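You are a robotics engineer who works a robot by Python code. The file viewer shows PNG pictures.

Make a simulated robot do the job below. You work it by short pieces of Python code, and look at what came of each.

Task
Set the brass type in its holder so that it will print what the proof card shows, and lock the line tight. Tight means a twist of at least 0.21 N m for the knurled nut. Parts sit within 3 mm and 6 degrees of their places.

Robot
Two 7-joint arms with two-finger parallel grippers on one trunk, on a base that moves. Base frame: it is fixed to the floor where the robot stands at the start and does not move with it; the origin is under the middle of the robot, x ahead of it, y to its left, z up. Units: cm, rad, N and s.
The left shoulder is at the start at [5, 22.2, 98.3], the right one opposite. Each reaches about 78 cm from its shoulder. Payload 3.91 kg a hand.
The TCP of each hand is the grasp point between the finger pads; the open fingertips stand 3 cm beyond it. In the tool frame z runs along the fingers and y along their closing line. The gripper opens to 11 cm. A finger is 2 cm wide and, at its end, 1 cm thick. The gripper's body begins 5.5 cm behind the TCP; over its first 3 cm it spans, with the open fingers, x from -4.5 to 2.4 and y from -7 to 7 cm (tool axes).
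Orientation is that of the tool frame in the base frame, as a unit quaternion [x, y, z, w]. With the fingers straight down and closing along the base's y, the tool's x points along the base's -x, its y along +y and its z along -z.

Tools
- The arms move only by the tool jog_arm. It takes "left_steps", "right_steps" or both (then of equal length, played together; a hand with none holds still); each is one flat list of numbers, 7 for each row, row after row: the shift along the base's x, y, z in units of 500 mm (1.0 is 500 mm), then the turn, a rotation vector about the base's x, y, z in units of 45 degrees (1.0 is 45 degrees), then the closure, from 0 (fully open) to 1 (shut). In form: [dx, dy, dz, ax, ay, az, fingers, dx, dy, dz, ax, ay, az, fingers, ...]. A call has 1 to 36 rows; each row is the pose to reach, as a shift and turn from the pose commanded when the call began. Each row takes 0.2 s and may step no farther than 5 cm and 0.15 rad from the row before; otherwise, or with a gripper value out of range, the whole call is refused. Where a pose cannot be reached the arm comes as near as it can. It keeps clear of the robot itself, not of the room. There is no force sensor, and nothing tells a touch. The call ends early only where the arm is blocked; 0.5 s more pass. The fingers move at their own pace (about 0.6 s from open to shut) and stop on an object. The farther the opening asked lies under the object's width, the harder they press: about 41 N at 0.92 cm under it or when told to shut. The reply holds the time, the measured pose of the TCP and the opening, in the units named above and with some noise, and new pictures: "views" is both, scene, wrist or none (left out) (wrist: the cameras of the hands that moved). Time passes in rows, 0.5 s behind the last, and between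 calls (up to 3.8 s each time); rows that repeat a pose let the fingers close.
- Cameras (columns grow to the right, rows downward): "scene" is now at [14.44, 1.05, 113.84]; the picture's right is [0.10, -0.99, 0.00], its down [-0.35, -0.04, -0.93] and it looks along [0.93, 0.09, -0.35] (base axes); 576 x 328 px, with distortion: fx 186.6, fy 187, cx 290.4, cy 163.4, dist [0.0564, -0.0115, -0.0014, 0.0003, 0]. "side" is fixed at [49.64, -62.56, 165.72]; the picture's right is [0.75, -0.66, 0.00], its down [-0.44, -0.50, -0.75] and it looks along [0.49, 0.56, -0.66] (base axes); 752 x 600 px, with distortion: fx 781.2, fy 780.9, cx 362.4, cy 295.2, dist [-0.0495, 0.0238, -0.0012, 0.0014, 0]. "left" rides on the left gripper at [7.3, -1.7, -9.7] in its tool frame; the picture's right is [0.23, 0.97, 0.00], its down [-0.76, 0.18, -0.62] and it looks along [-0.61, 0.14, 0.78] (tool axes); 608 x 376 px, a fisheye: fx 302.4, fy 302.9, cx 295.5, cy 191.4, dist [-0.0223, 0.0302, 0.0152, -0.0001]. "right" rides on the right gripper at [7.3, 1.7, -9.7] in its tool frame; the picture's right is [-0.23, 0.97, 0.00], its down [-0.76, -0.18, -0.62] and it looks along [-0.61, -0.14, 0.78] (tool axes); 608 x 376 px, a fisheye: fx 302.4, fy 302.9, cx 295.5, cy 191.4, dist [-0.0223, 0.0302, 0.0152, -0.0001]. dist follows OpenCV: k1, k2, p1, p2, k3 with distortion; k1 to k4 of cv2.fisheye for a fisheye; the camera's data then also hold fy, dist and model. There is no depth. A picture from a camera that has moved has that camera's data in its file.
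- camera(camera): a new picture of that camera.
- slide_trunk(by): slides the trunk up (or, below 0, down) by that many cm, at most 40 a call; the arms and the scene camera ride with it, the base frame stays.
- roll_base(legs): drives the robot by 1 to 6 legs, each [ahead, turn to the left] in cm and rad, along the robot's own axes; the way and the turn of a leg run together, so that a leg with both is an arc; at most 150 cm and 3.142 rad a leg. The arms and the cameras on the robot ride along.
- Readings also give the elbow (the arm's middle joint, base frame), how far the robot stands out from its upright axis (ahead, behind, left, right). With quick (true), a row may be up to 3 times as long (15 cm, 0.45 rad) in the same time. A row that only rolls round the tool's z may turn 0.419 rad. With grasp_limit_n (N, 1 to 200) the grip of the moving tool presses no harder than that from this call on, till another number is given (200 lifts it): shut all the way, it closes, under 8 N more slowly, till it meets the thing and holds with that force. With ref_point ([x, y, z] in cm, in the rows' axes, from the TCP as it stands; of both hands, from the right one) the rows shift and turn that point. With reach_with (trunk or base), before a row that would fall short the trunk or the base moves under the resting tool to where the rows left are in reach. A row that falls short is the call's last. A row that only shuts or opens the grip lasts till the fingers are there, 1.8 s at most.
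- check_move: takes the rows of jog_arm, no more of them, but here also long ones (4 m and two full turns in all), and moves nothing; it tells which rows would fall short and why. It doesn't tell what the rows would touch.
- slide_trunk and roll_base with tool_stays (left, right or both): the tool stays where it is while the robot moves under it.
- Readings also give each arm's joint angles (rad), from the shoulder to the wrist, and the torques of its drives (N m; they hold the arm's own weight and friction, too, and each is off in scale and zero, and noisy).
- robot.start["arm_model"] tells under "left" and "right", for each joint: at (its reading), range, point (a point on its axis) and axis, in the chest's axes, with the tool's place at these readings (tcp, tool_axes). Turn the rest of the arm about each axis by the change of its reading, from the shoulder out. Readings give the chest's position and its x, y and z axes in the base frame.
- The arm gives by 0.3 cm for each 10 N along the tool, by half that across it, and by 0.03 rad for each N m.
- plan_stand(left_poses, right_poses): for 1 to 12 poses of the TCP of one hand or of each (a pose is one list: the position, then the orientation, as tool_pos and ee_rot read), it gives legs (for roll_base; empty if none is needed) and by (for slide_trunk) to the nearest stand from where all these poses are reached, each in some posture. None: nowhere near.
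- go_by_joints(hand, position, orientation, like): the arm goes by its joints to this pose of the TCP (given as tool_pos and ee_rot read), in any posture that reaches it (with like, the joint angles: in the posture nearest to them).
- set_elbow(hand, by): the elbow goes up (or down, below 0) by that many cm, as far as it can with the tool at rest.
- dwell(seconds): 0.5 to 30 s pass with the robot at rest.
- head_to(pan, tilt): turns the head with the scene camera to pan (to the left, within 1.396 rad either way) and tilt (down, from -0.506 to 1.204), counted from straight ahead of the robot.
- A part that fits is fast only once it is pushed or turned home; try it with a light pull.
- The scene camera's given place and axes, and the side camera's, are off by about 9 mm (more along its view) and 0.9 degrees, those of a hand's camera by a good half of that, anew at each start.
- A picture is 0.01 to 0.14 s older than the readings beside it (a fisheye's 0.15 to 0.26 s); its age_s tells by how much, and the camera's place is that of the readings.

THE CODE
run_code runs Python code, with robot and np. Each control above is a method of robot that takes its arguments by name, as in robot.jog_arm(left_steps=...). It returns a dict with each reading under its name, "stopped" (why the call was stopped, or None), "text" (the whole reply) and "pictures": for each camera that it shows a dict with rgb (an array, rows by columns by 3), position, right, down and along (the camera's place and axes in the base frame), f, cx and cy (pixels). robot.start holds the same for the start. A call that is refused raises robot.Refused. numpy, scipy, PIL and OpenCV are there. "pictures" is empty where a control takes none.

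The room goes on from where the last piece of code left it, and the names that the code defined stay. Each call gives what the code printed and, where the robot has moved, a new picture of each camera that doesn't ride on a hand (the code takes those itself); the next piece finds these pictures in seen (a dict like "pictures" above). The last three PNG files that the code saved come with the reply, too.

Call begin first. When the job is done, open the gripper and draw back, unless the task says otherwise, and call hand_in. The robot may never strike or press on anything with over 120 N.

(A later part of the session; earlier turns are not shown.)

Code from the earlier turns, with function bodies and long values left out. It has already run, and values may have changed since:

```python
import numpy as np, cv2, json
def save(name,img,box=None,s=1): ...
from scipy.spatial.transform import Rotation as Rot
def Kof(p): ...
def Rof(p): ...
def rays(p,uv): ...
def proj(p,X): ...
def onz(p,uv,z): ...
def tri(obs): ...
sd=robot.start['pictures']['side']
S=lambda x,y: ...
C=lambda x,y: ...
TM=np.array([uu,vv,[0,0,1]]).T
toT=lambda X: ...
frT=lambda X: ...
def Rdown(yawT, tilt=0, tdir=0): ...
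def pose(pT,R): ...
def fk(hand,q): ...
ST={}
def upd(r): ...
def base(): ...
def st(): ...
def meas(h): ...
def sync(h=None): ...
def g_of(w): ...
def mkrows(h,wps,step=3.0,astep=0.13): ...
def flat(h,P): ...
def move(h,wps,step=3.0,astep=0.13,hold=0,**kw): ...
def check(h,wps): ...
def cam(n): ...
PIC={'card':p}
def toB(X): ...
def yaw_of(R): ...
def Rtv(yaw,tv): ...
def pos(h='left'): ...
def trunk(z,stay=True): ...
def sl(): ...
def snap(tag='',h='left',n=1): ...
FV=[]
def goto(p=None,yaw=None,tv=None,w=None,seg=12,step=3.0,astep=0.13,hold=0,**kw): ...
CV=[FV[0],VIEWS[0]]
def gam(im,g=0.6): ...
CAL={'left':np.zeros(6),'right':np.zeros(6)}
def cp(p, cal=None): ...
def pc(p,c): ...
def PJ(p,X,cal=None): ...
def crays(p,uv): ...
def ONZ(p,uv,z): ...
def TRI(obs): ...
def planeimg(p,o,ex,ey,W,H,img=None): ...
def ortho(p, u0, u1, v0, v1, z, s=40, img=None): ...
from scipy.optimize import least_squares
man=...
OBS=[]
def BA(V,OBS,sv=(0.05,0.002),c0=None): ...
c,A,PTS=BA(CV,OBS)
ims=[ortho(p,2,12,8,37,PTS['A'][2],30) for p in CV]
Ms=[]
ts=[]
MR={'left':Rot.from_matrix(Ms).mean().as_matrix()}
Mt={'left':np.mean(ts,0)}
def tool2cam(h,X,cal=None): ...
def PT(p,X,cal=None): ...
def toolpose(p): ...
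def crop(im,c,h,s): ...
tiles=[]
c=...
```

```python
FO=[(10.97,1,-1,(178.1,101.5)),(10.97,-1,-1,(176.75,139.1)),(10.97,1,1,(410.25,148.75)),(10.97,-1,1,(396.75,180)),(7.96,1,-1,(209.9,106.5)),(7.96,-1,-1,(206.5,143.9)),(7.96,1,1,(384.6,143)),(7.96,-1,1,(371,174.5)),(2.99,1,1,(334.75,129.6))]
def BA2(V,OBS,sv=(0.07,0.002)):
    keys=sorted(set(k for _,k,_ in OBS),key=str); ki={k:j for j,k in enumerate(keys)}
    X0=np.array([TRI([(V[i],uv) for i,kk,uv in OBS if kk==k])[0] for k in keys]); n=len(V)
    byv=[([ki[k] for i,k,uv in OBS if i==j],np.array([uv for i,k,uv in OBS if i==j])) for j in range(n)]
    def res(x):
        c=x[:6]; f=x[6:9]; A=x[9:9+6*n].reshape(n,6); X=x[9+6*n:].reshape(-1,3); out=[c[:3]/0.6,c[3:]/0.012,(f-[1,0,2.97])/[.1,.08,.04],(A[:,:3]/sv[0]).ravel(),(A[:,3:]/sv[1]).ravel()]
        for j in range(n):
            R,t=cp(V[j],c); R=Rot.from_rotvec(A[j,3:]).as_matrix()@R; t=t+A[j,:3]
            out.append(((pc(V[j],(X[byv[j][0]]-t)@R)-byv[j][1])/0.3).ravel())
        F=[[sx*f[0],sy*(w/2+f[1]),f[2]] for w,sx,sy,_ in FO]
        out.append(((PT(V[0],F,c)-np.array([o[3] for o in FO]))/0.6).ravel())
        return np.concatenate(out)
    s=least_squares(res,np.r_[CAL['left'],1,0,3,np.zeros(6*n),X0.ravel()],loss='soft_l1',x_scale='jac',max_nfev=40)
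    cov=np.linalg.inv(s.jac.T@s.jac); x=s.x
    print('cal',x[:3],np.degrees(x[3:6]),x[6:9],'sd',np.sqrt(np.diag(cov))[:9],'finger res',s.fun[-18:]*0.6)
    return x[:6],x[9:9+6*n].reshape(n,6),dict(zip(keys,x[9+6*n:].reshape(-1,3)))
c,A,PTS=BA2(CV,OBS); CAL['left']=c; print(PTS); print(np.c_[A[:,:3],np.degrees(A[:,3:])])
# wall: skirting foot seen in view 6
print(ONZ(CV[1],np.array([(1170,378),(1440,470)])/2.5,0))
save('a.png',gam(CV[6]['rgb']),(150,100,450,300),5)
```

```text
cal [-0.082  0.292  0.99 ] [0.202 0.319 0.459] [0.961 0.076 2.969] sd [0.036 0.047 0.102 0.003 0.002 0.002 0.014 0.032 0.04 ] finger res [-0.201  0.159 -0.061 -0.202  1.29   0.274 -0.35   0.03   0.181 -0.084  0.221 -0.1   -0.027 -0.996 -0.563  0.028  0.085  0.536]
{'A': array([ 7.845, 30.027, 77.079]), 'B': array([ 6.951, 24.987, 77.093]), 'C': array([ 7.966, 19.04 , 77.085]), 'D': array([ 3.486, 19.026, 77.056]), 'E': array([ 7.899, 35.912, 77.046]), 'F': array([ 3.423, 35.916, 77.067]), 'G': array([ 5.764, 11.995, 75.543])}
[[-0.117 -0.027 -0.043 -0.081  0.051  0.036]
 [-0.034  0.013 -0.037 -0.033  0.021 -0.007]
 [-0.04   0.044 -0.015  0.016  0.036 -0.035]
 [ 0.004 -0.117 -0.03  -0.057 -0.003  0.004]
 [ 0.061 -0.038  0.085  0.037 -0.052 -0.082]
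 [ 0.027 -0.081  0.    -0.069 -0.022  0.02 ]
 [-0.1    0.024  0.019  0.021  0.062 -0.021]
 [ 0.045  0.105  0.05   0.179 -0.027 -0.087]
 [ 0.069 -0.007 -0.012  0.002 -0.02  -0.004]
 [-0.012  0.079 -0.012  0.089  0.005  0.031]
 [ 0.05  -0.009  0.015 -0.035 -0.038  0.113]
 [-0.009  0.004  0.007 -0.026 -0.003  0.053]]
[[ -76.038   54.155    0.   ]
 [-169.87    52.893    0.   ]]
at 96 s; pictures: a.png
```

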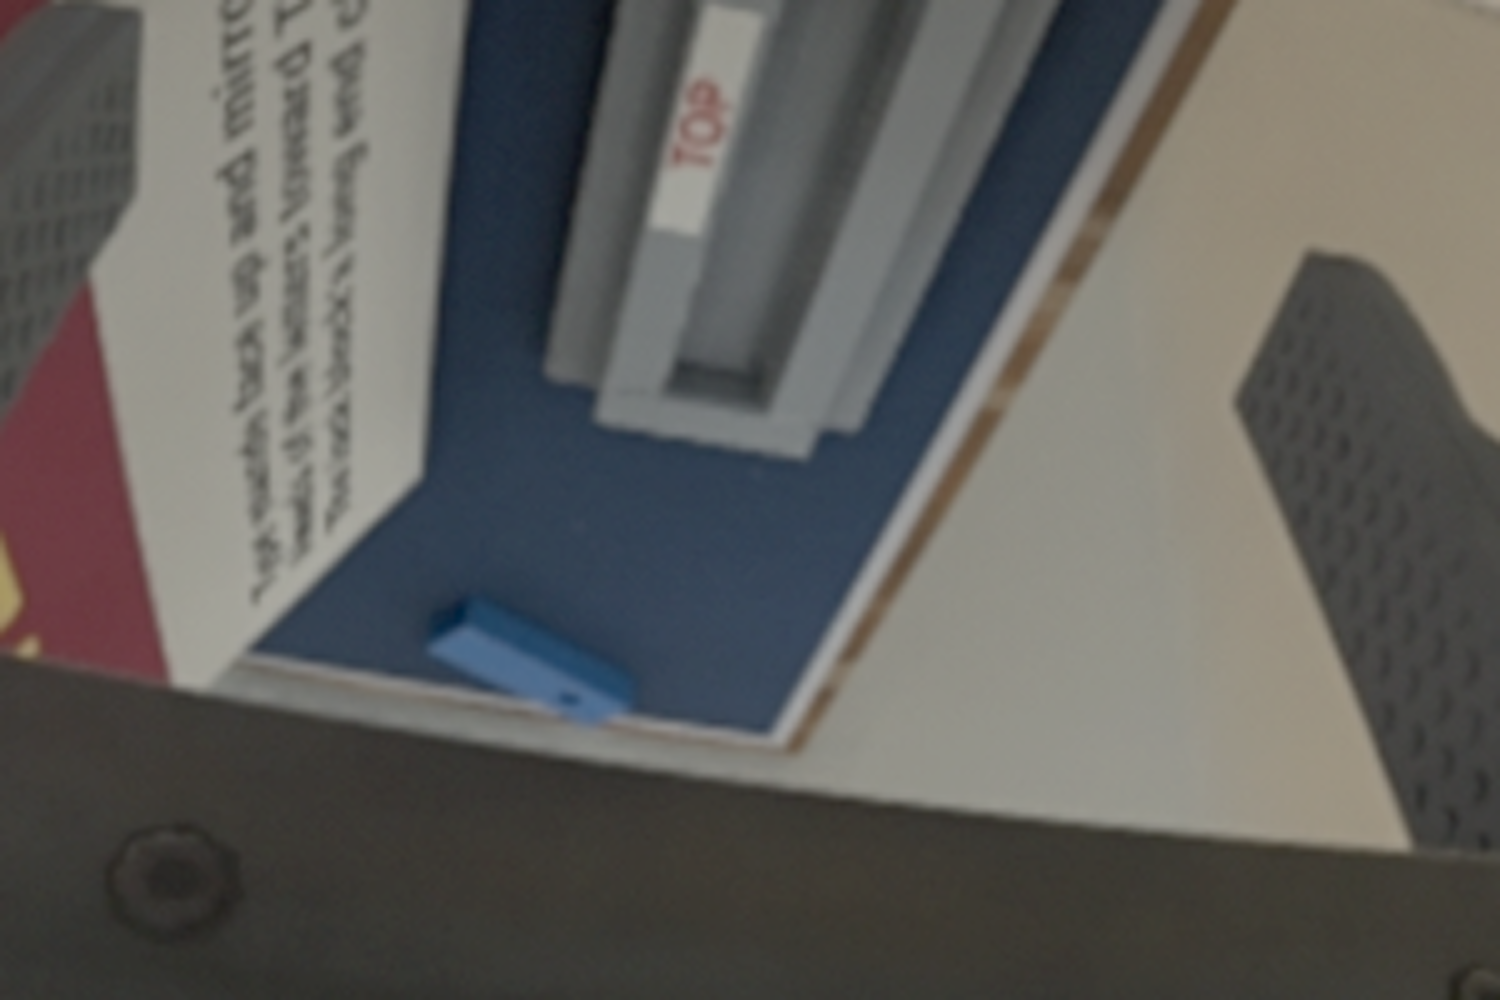

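```python
goto([9,24,91],yaw=-90,tv=(0,0),w=6); sl()
goto([14,24,100]); sl()
goto([31,24,100],w=11); sl()
TV=[snap('tray',n=2)]
goto([31,32,100]); sl()
TV.append(snap('tray',n=2))
save('a.png',gam(TV[0]['rgb']),None,2.5); save('b.png',gam(TV[1]['rgb']),None,2.5)
```

```text
tcp [ 9.105 23.871 91.07 ] yaw -90.2 z [ 0.002  0.01  -1.   ] w 5.96 elb [ -3.1  45.  125.6] q [1.063, 1.871, -1.698, 2.379, -1.95, 1.054, -0.445] chest 121.92
tcp [ 14.172  23.828 100.3  ] yaw -90.0 z [ 0.004  0.005 -1.   ] w 5.96 elb [ -4.2  45.4 124.9] q [1.216, 1.899, -1.393, 2.3, -1.599, 1.379, -0.628] chest 121.68
tcp [ 31.053  23.874 100.11 ] yaw -90.0 z [-0.003  0.003 -1.   ] w 11.01 elb [  6.8  39.8 120.7] q [1.229, 1.447, -1.29, 1.566, -1.613, 1.517, -0.929] chest 122.11
tcp [ 31.097  32.041 100.16 ] yaw -90.0 z [-0.001  0.003 -1.   ] w 11.01 elb [  4.3  41.3 122.2] q [1.183, 1.578, -1.29, 1.466, -1.559, 1.466, -1.155] chest 122.1
at 109 s; pictures: scene, side, a.png, b.png
```

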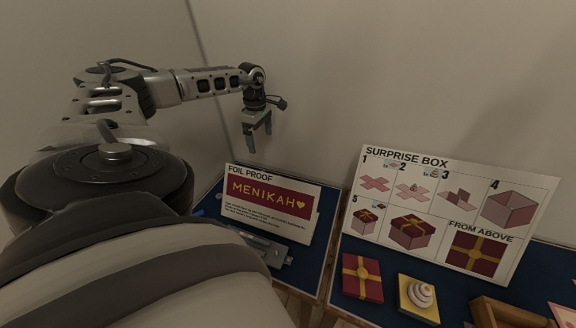

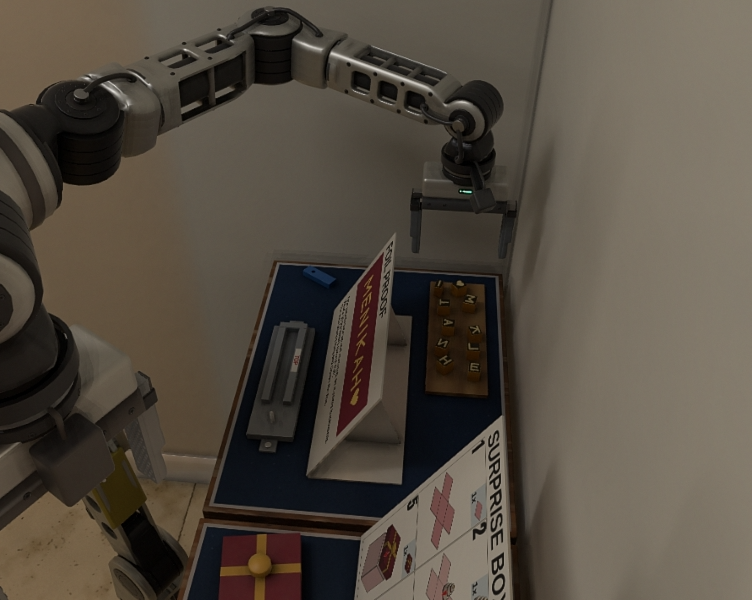

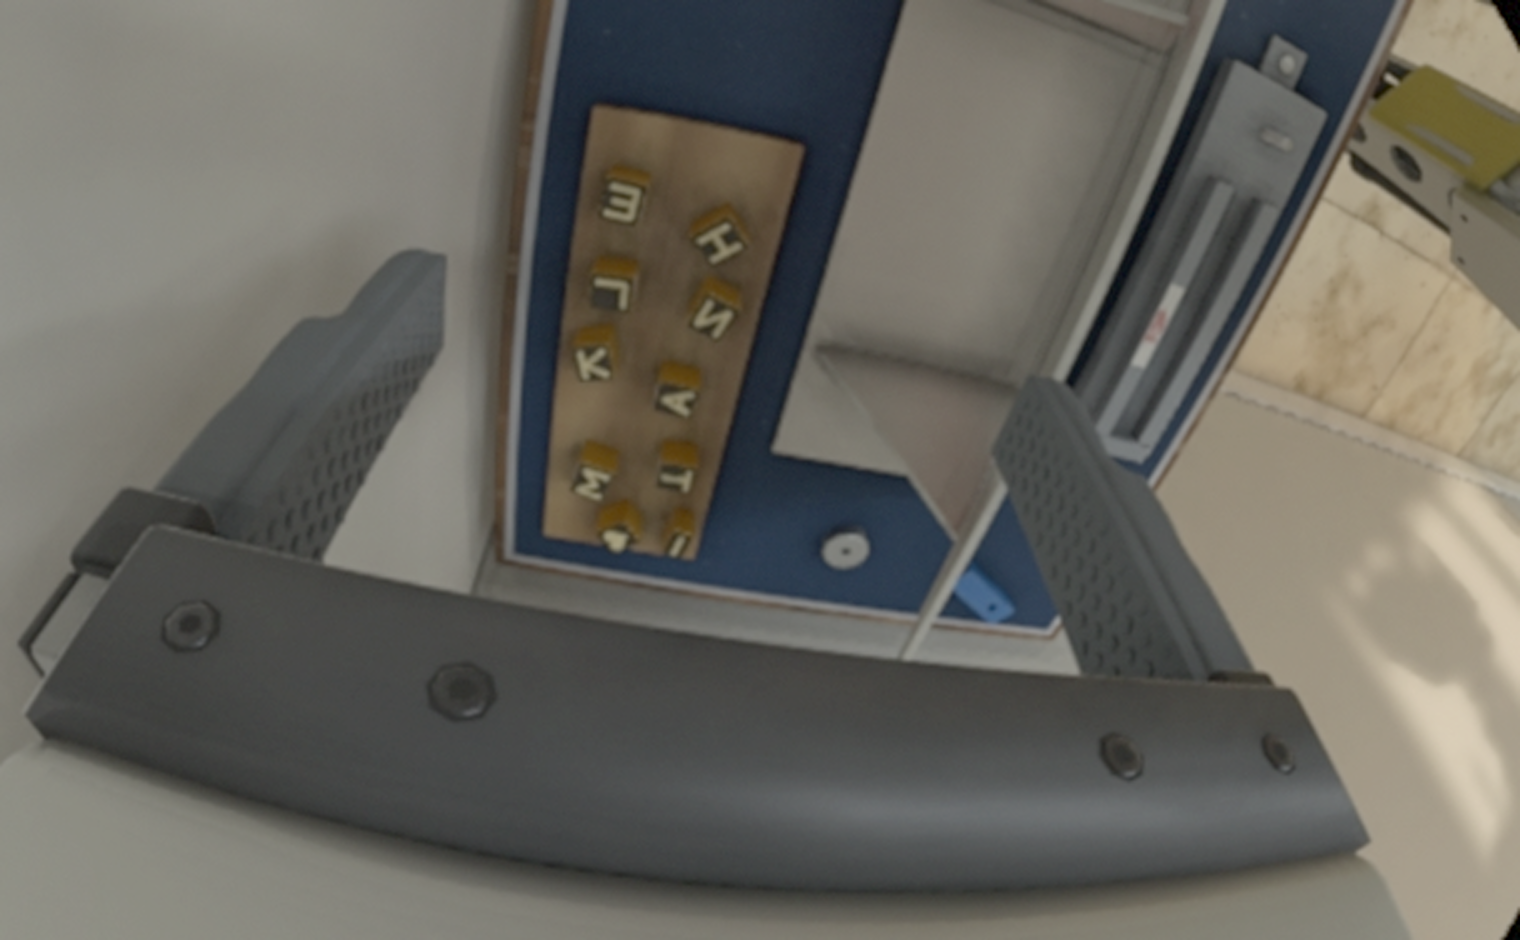

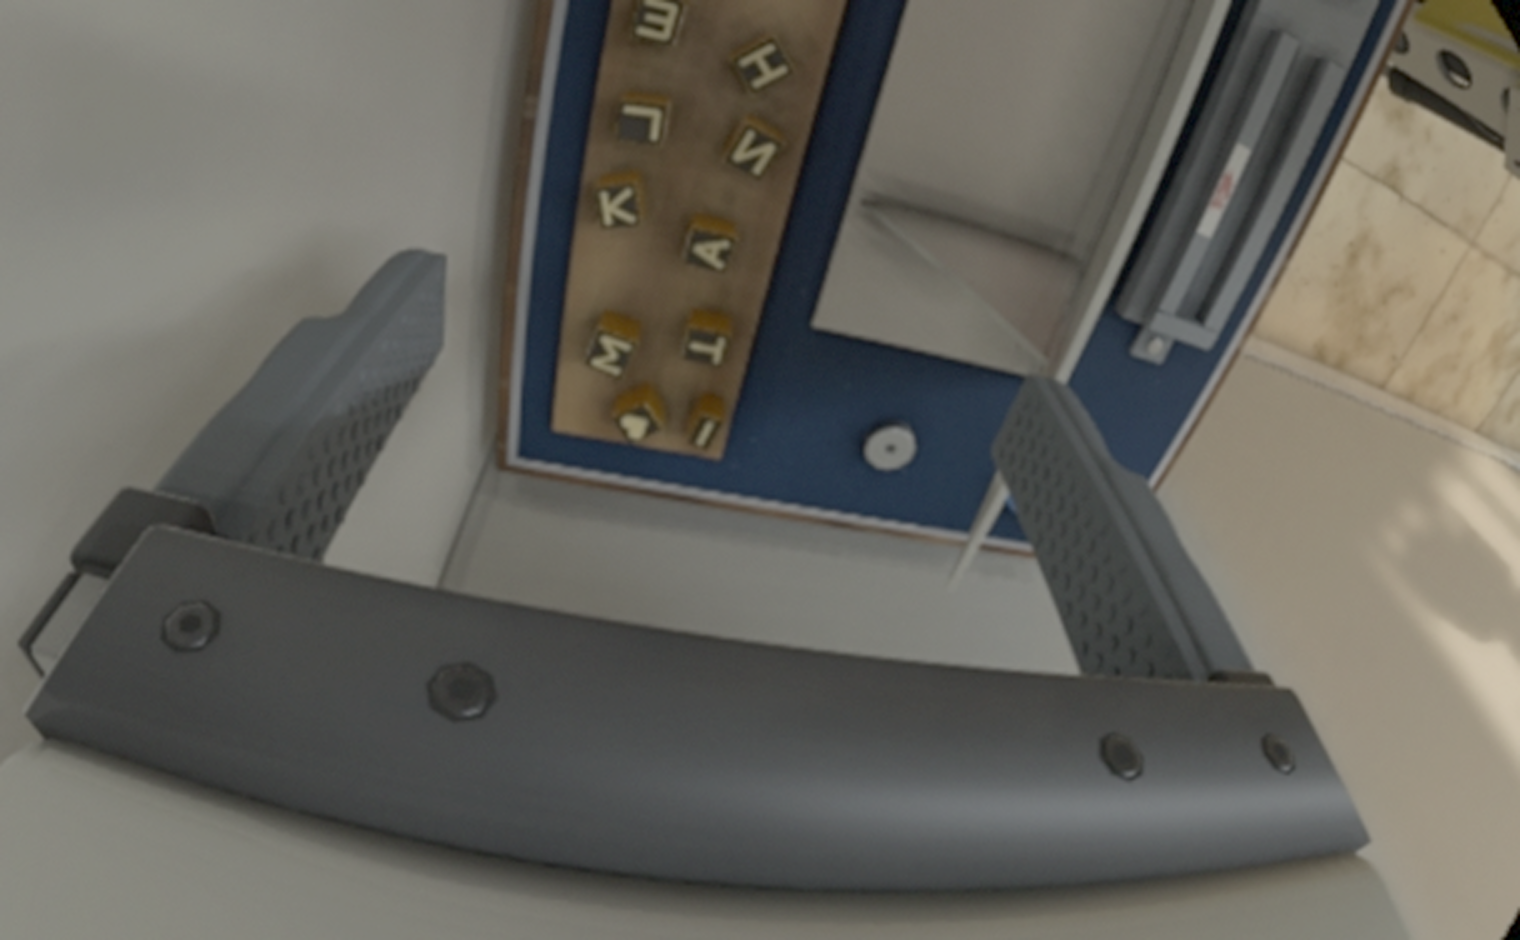

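```python
f=lambda *a:np.array(a)/2.5
print('table corner',TRI([(TV[0],f(497,560)),(TV[1],f(498,465))]))
print('tray far-left',TRI([(TV[0],f(543,535)),(TV[1],f(552,430))]))
print('tray near-left',TRI([(TV[0],f(693,559)),(TV[1],f(721,458))]))
print('nut',TRI([(TV[0],f(846,551)),(TV[1],f(890,448))]))
print('card base',TRI([(TV[0],f(773,452)),(TV[1],f(812,326))]))
print('A',TRI([(TV[0],f(676,402)),(TV[1],f(710,253))]))
print('card top', ONZ(TV[1],[f(953,588),f(1070,350),f(1232,0)],93.0),ONZ(TV[0],[f(908,655),f(1075,350),f(1228,0)],93.0))
print('card top L',TRI([(TV[1],f(953,590)),(PIC['hl'],(953/2,187/2))]), TRI([(TV[1],f(953,590)),(sd,S(783,50))]))
# wall corner line: intersect the two planes through it
def plane(p,a,b):
    R,t=cp(p); d=crays(p,[a,b])@R.T; n=np.cross(*d); return n/np.linalg.norm(n),t
for P_,a,b in [(TV[1],f(440,585),f(480,490)),(TV[0],f(474,592),f(490,550)),(sd,(551,2),(512,262))]:
    R,t=cp(P_); d=crays(P_,[a,b])@R.T; print(t, d[:,1]/d[:,0], [t[1]+(x-t[0])*(d[:,1]/d[:,0]).mean() for x in (41,42,43,44)])
```

```text
table corner (array([40.321, 54.427, 74.648]), [0.012, 0.012])
tray far-left (array([37.168, 50.704, 75.306]), [0.022, 0.022])
tray near-left (array([27.58 , 50.525, 75.366]), [0.038, 0.038])
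nut (array([18.461, 47.638, 75.527]), [0.017, 0.017])
card base (array([24.739, 41.624, 74.959]), [0.017, 0.017])
A (array([30.784, 37.913, 77.451]), [0.024, 0.024])
card top [[21.734 40.995 93.   ]
 [22.063 32.049 93.   ]
 [21.774 22.272 93.   ]] [[21.888 36.449 93.   ]
 [21.907 23.863 93.   ]
 [21.856 14.135 93.   ]]
card top L (array([21.934, 40.968, 93.885]), [0.537, 0.537]) (array([22.372, 40.11 , 93.944]), [0.055, 0.055])
[ 32.554  25.547 109.225] [3.405 3.498] [np.float64(54.70065660752019), np.float64(58.15225962925274), np.float64(61.6038626509853), np.float64(65.05546567271784)]
[ 32.584  17.386 109.29 ] [4.327 4.408] [np.float64(54.14406766326185), np.float64(58.511690261768734), np.float64(62.87931286027562), np.float64(67.24693545878249)]
[ 27.152 -56.117 165.72 ] [7.324 7.158] [np.float64(44.154857762845474), np.float64(51.395946019779835), np.float64(58.637034276714196), np.float64(65.87812253364856)]
at 109 s; pictures: none, as the robot has not moved
```

```python
goto([31.7,38,100]); 
goto([31.7,38,88],step=2); sl(); TV.append(snap('tray',n=3))
goto([31.7,43,86],step=2); sl(); TV.append(snap('tray',n=3))
goto([31.7,33,86],step=2); sl(); TV.append(snap('tray',n=3))
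goto([31.7,27,86],step=2); sl(); TV.append(snap('tray',n=3))
ims=[ortho(p,26.5,38.5,24,52,77.5,32) for p in TV]
save('a.png',gam(np.vstack([np.hstack(ims[i:i+2]) for i in range(0,6,2)])))
```

```text
tcp [31.746 37.965 88.13 ] yaw -90.0 z [-0.001  0.003 -1.   ] w 11.01 elb [  5.8  40.2 119.4] q [0.944, 1.473, -1.431, 1.154, -1.421, 1.108, -1.401] chest 122.11
tcp [31.83  43.049 86.08 ] yaw -90.0 z [ 0.002 -0.001 -1.   ] w 11.01 elb [  6.5  39.4 118.4] q [0.871, 1.426, -1.442, 0.92, -1.286, 1.068, -1.627] chest 122.11
tcp [31.809 32.908 86.21 ] yaw -90.0 z [ 0.003  0.003 -1.   ] w 11.01 elb [  7.1  39.3 118.3] q [0.932, 1.407, -1.417, 1.23, -1.508, 1.087, -1.241] chest 122.1
tcp [31.677 26.571 86.4  ] yaw -90.0 z [ 0.001  0.002 -1.   ] w 11.01 elb [  8.2  37.9 117.8] q [0.965, 1.342, -1.401, 1.342, -1.611, 1.129, -1.045] chest 122.11
at 121 s; pictures: scene, side, a.png
```

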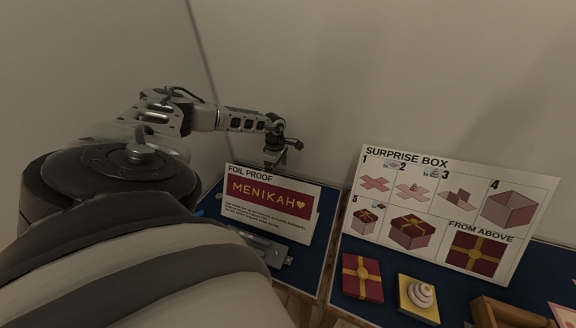

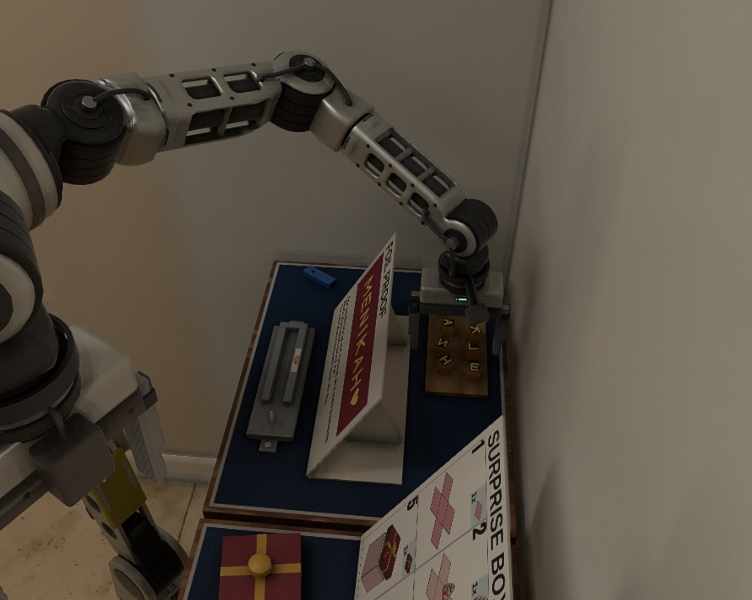

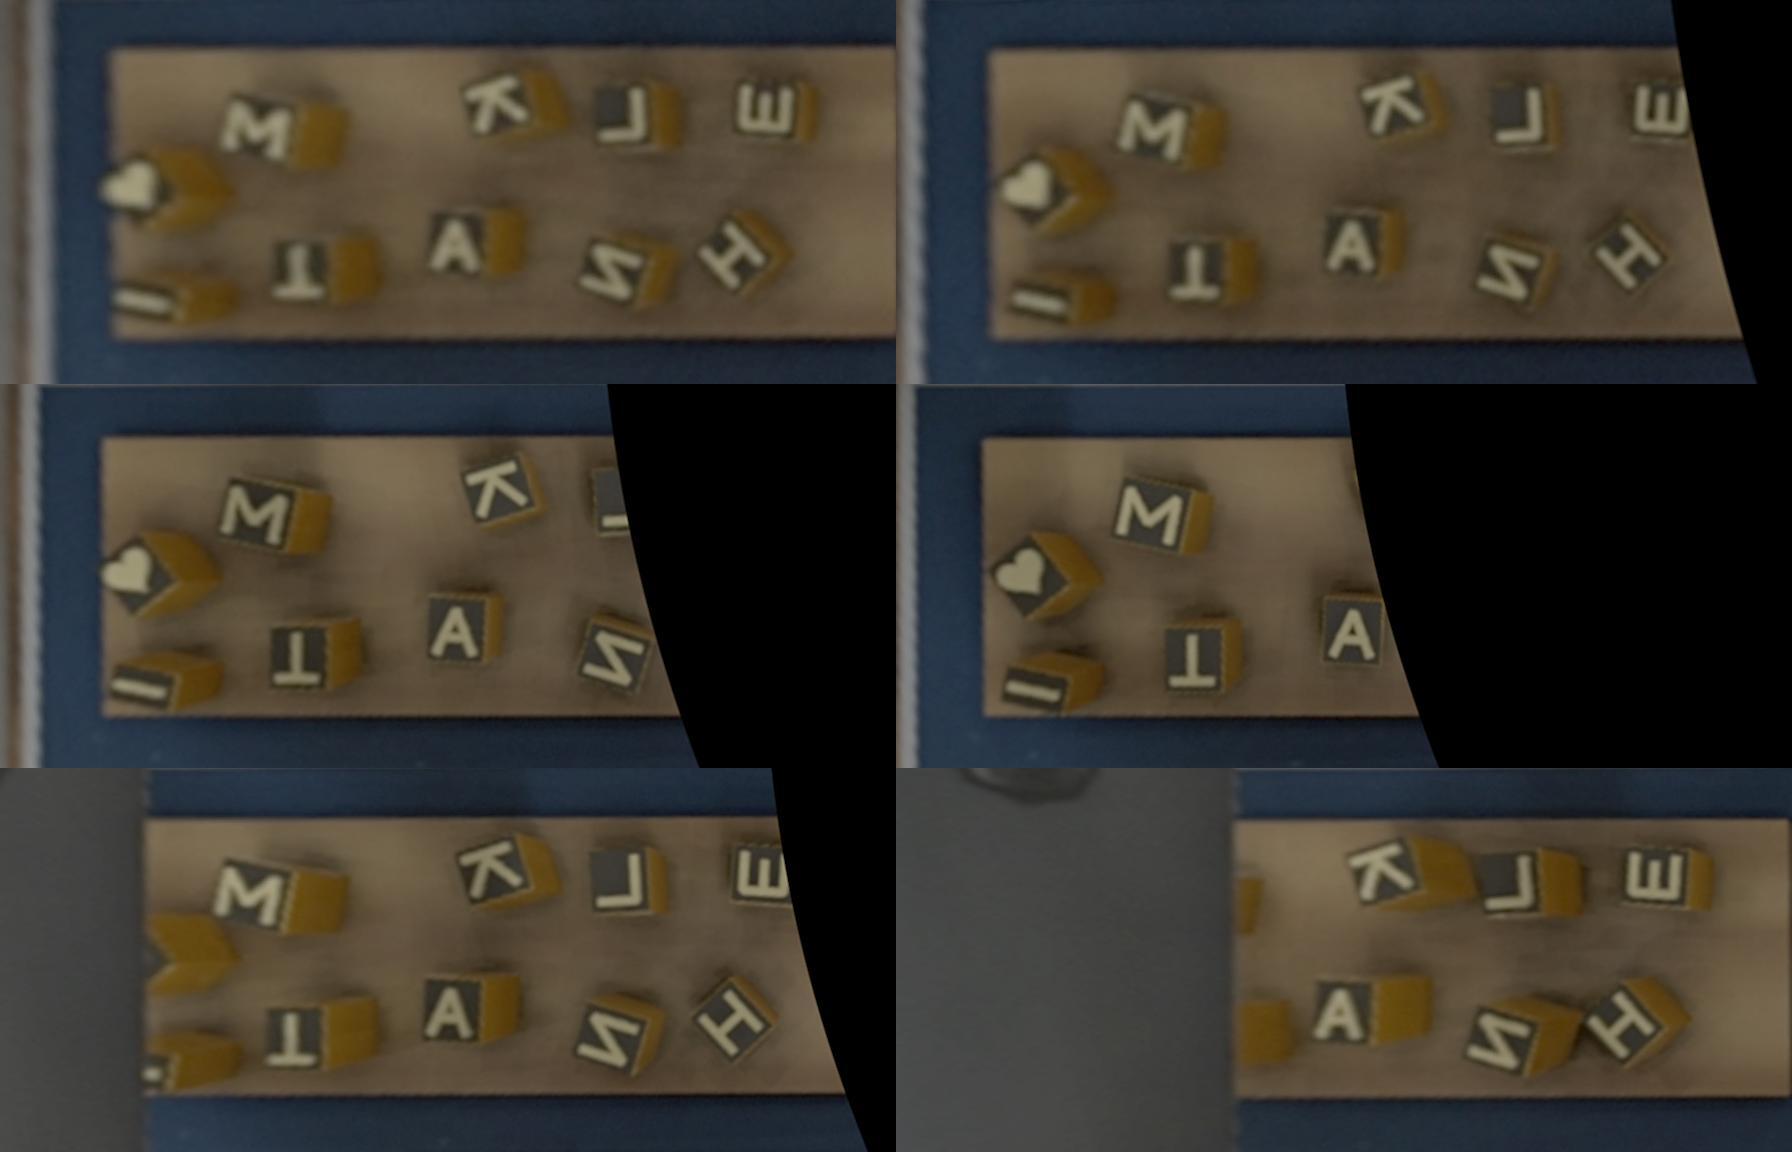

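```python
print(toT(TV[-1]['tp']), toT(TV[-1]['allP']))
goto([31.7,27,100],step=2); goto([12,16,100]); goto([8,6,98],yaw=-90,w=3); sl()
Rr=Rdown(-90,42,90)
print(check('right',[([6,-28,112],Rdown(-150)),([6,-17,108],Rr)]))
st()
```

```text
[31.635 26.706 86.327] [[31.689 26.628 86.42 ]
 [31.607 26.745 86.28 ]
 [31.607 26.745 86.28 ]]
tcp [ 8.289  5.947 98.08 ] yaw -89.9 z [ 0.001  0.004 -1.   ] w 2.95 elb [ 10.8  34.8 116.7] q [1.077, 1.203, -1.274, 2.435, -1.812, 1.599, 0.164] chest 122.4
right hand would fall short: row 4, 5, 6, 7 (row 4: joint 7 at its end (1 is at the shoulder); short by 2.0 cm and 0.209 rad; another posture of the arm reaches the last pose; with reach_with the robot looks for a place from which the rows are in reach)
base T [-28.21   0.18 -30.16] stands [50.1, 29.3, 55.4, 39.0] chest z 122.4
left tcp [ 8.289  5.947 98.08 ] xyaw -89.9 z [ 0.001  0.004 -1.   ] w 2.95 elb [ 10.768  34.778 116.73 ] q [1.077, 1.203, -1.274, 2.435, -1.812, 1.599, 0.164]
right tcp [  6.21  -31.354 124.91 ] xyaw 149.7 z [ 0.  0. -1.] w 11.0 elb [-17.294 -43.307 131.58 ] q [1.89, 0.401, -1.306, 1.391, -1.328, 1.997, -2.059]
at 127 s; pictures: scene, side
```

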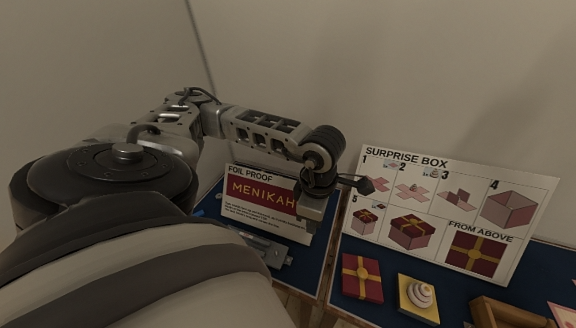

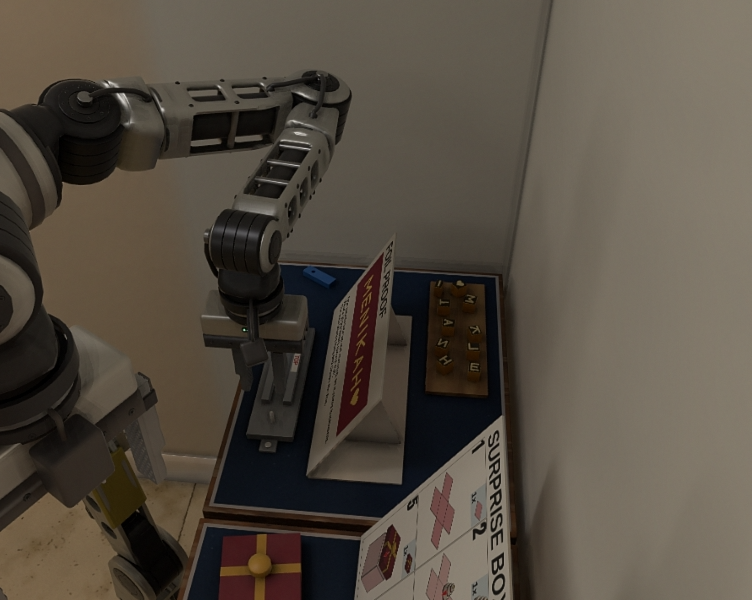

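```python
def cmpside(box=(280,220,520,500),s=3):
    a=sd['rgb'][box[1]:box[3],box[0]:box[2]]; b=cam('side')['rgb'][box[1]:box[3],box[0]:box[2]]
    ga=a.astype(float).mean(2); gb=b.astype(float).mean(2); gb*=np.median(ga)/np.median(gb)
    d=np.clip(128+(gb-ga)*2,0,255).astype(np.uint8)
    save('a.png',np.hstack([gam(a),gam(b),np.dstack([d]*3)]),None,s)
cmpside(s=2.5)
```

```text
at 127 s; pictures: a.png
```

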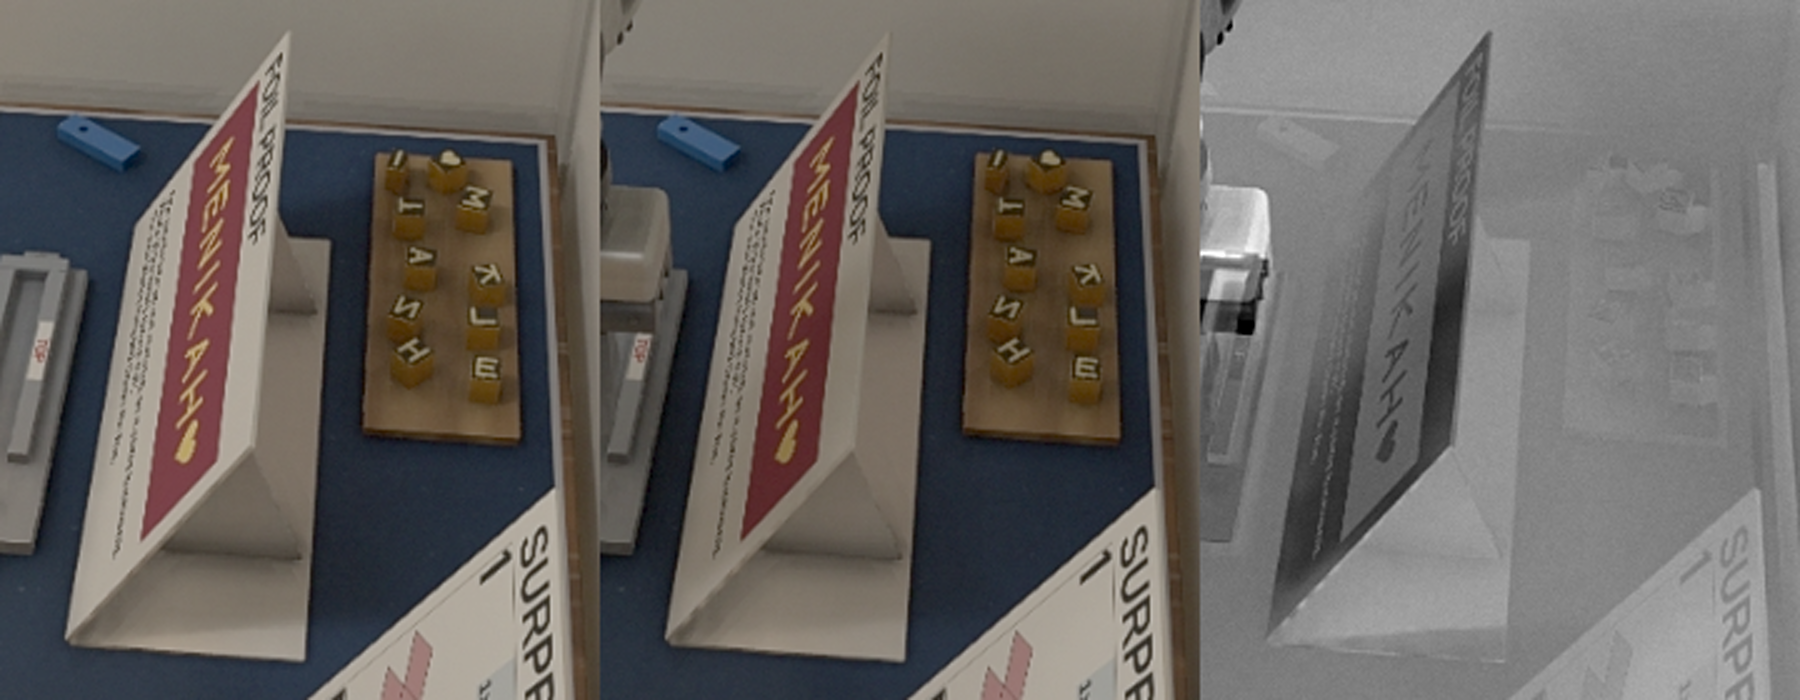

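```python
goto([9,3,101],w=3.2)
upd(robot.head_to(pan=0.85,tilt=0.75))
GV=[]
for yw in(-90,-25,25,65):
    goto(yaw=yw); r=upd(robot.dwell(seconds=0.8)); GV.append((cam('side'),cam('scene'),toT(ST['left_tool_pos']),TM.T@meas('left')[1]))
sl()
def boxedges(x0,x1,y0,y1,z0,z1):
    c=np.array([[x,y,z] for x in(x0,x1) for y in(y0,y1) for z in(z0,z1)])
    return [(c[i],c[j]) for i in range(8) for j in range(i) if bin(i^j).count('1')==1]
tiles=[]
for s_,h_,t,R in GV:
    c=np.round(PJ(s_,t+[0,0,8])[0]); print(c); tiles.append(gam(crop(s_['rgb'],c,110,4)))
save('a.png',np.vstack([np.hstack(tiles[:2]),np.hstack(tiles[2:])]))
tiles=[]
for s_,h_,t,R in GV:
    c=np.round(PJ(h_,t+[0,0,8])[0]); print(c); tiles.append(gam(crop(h_['rgb'],c,73,6)))
save('b.png',np.vstack([np.hstack(tiles[:2]),np.hstack(tiles[2:])]))
```

```text
tcp [  9.187   3.05  101.12 ] yaw 64.9 z [-0.006 -0.001 -1.   ] w 3.18 elb [ 12.4  31.  115.7] q [1.084, 1.061, -1.133, 2.361, -1.726, 1.735, 2.899] chest 122.43
[250. 317.]
[250. 319.]
[251. 318.]
[251. 318.]
[323. 172.]
[324. 172.]
[324. 171.]
[324. 172.]
at 138 s; pictures: scene, side, a.png, b.png
```

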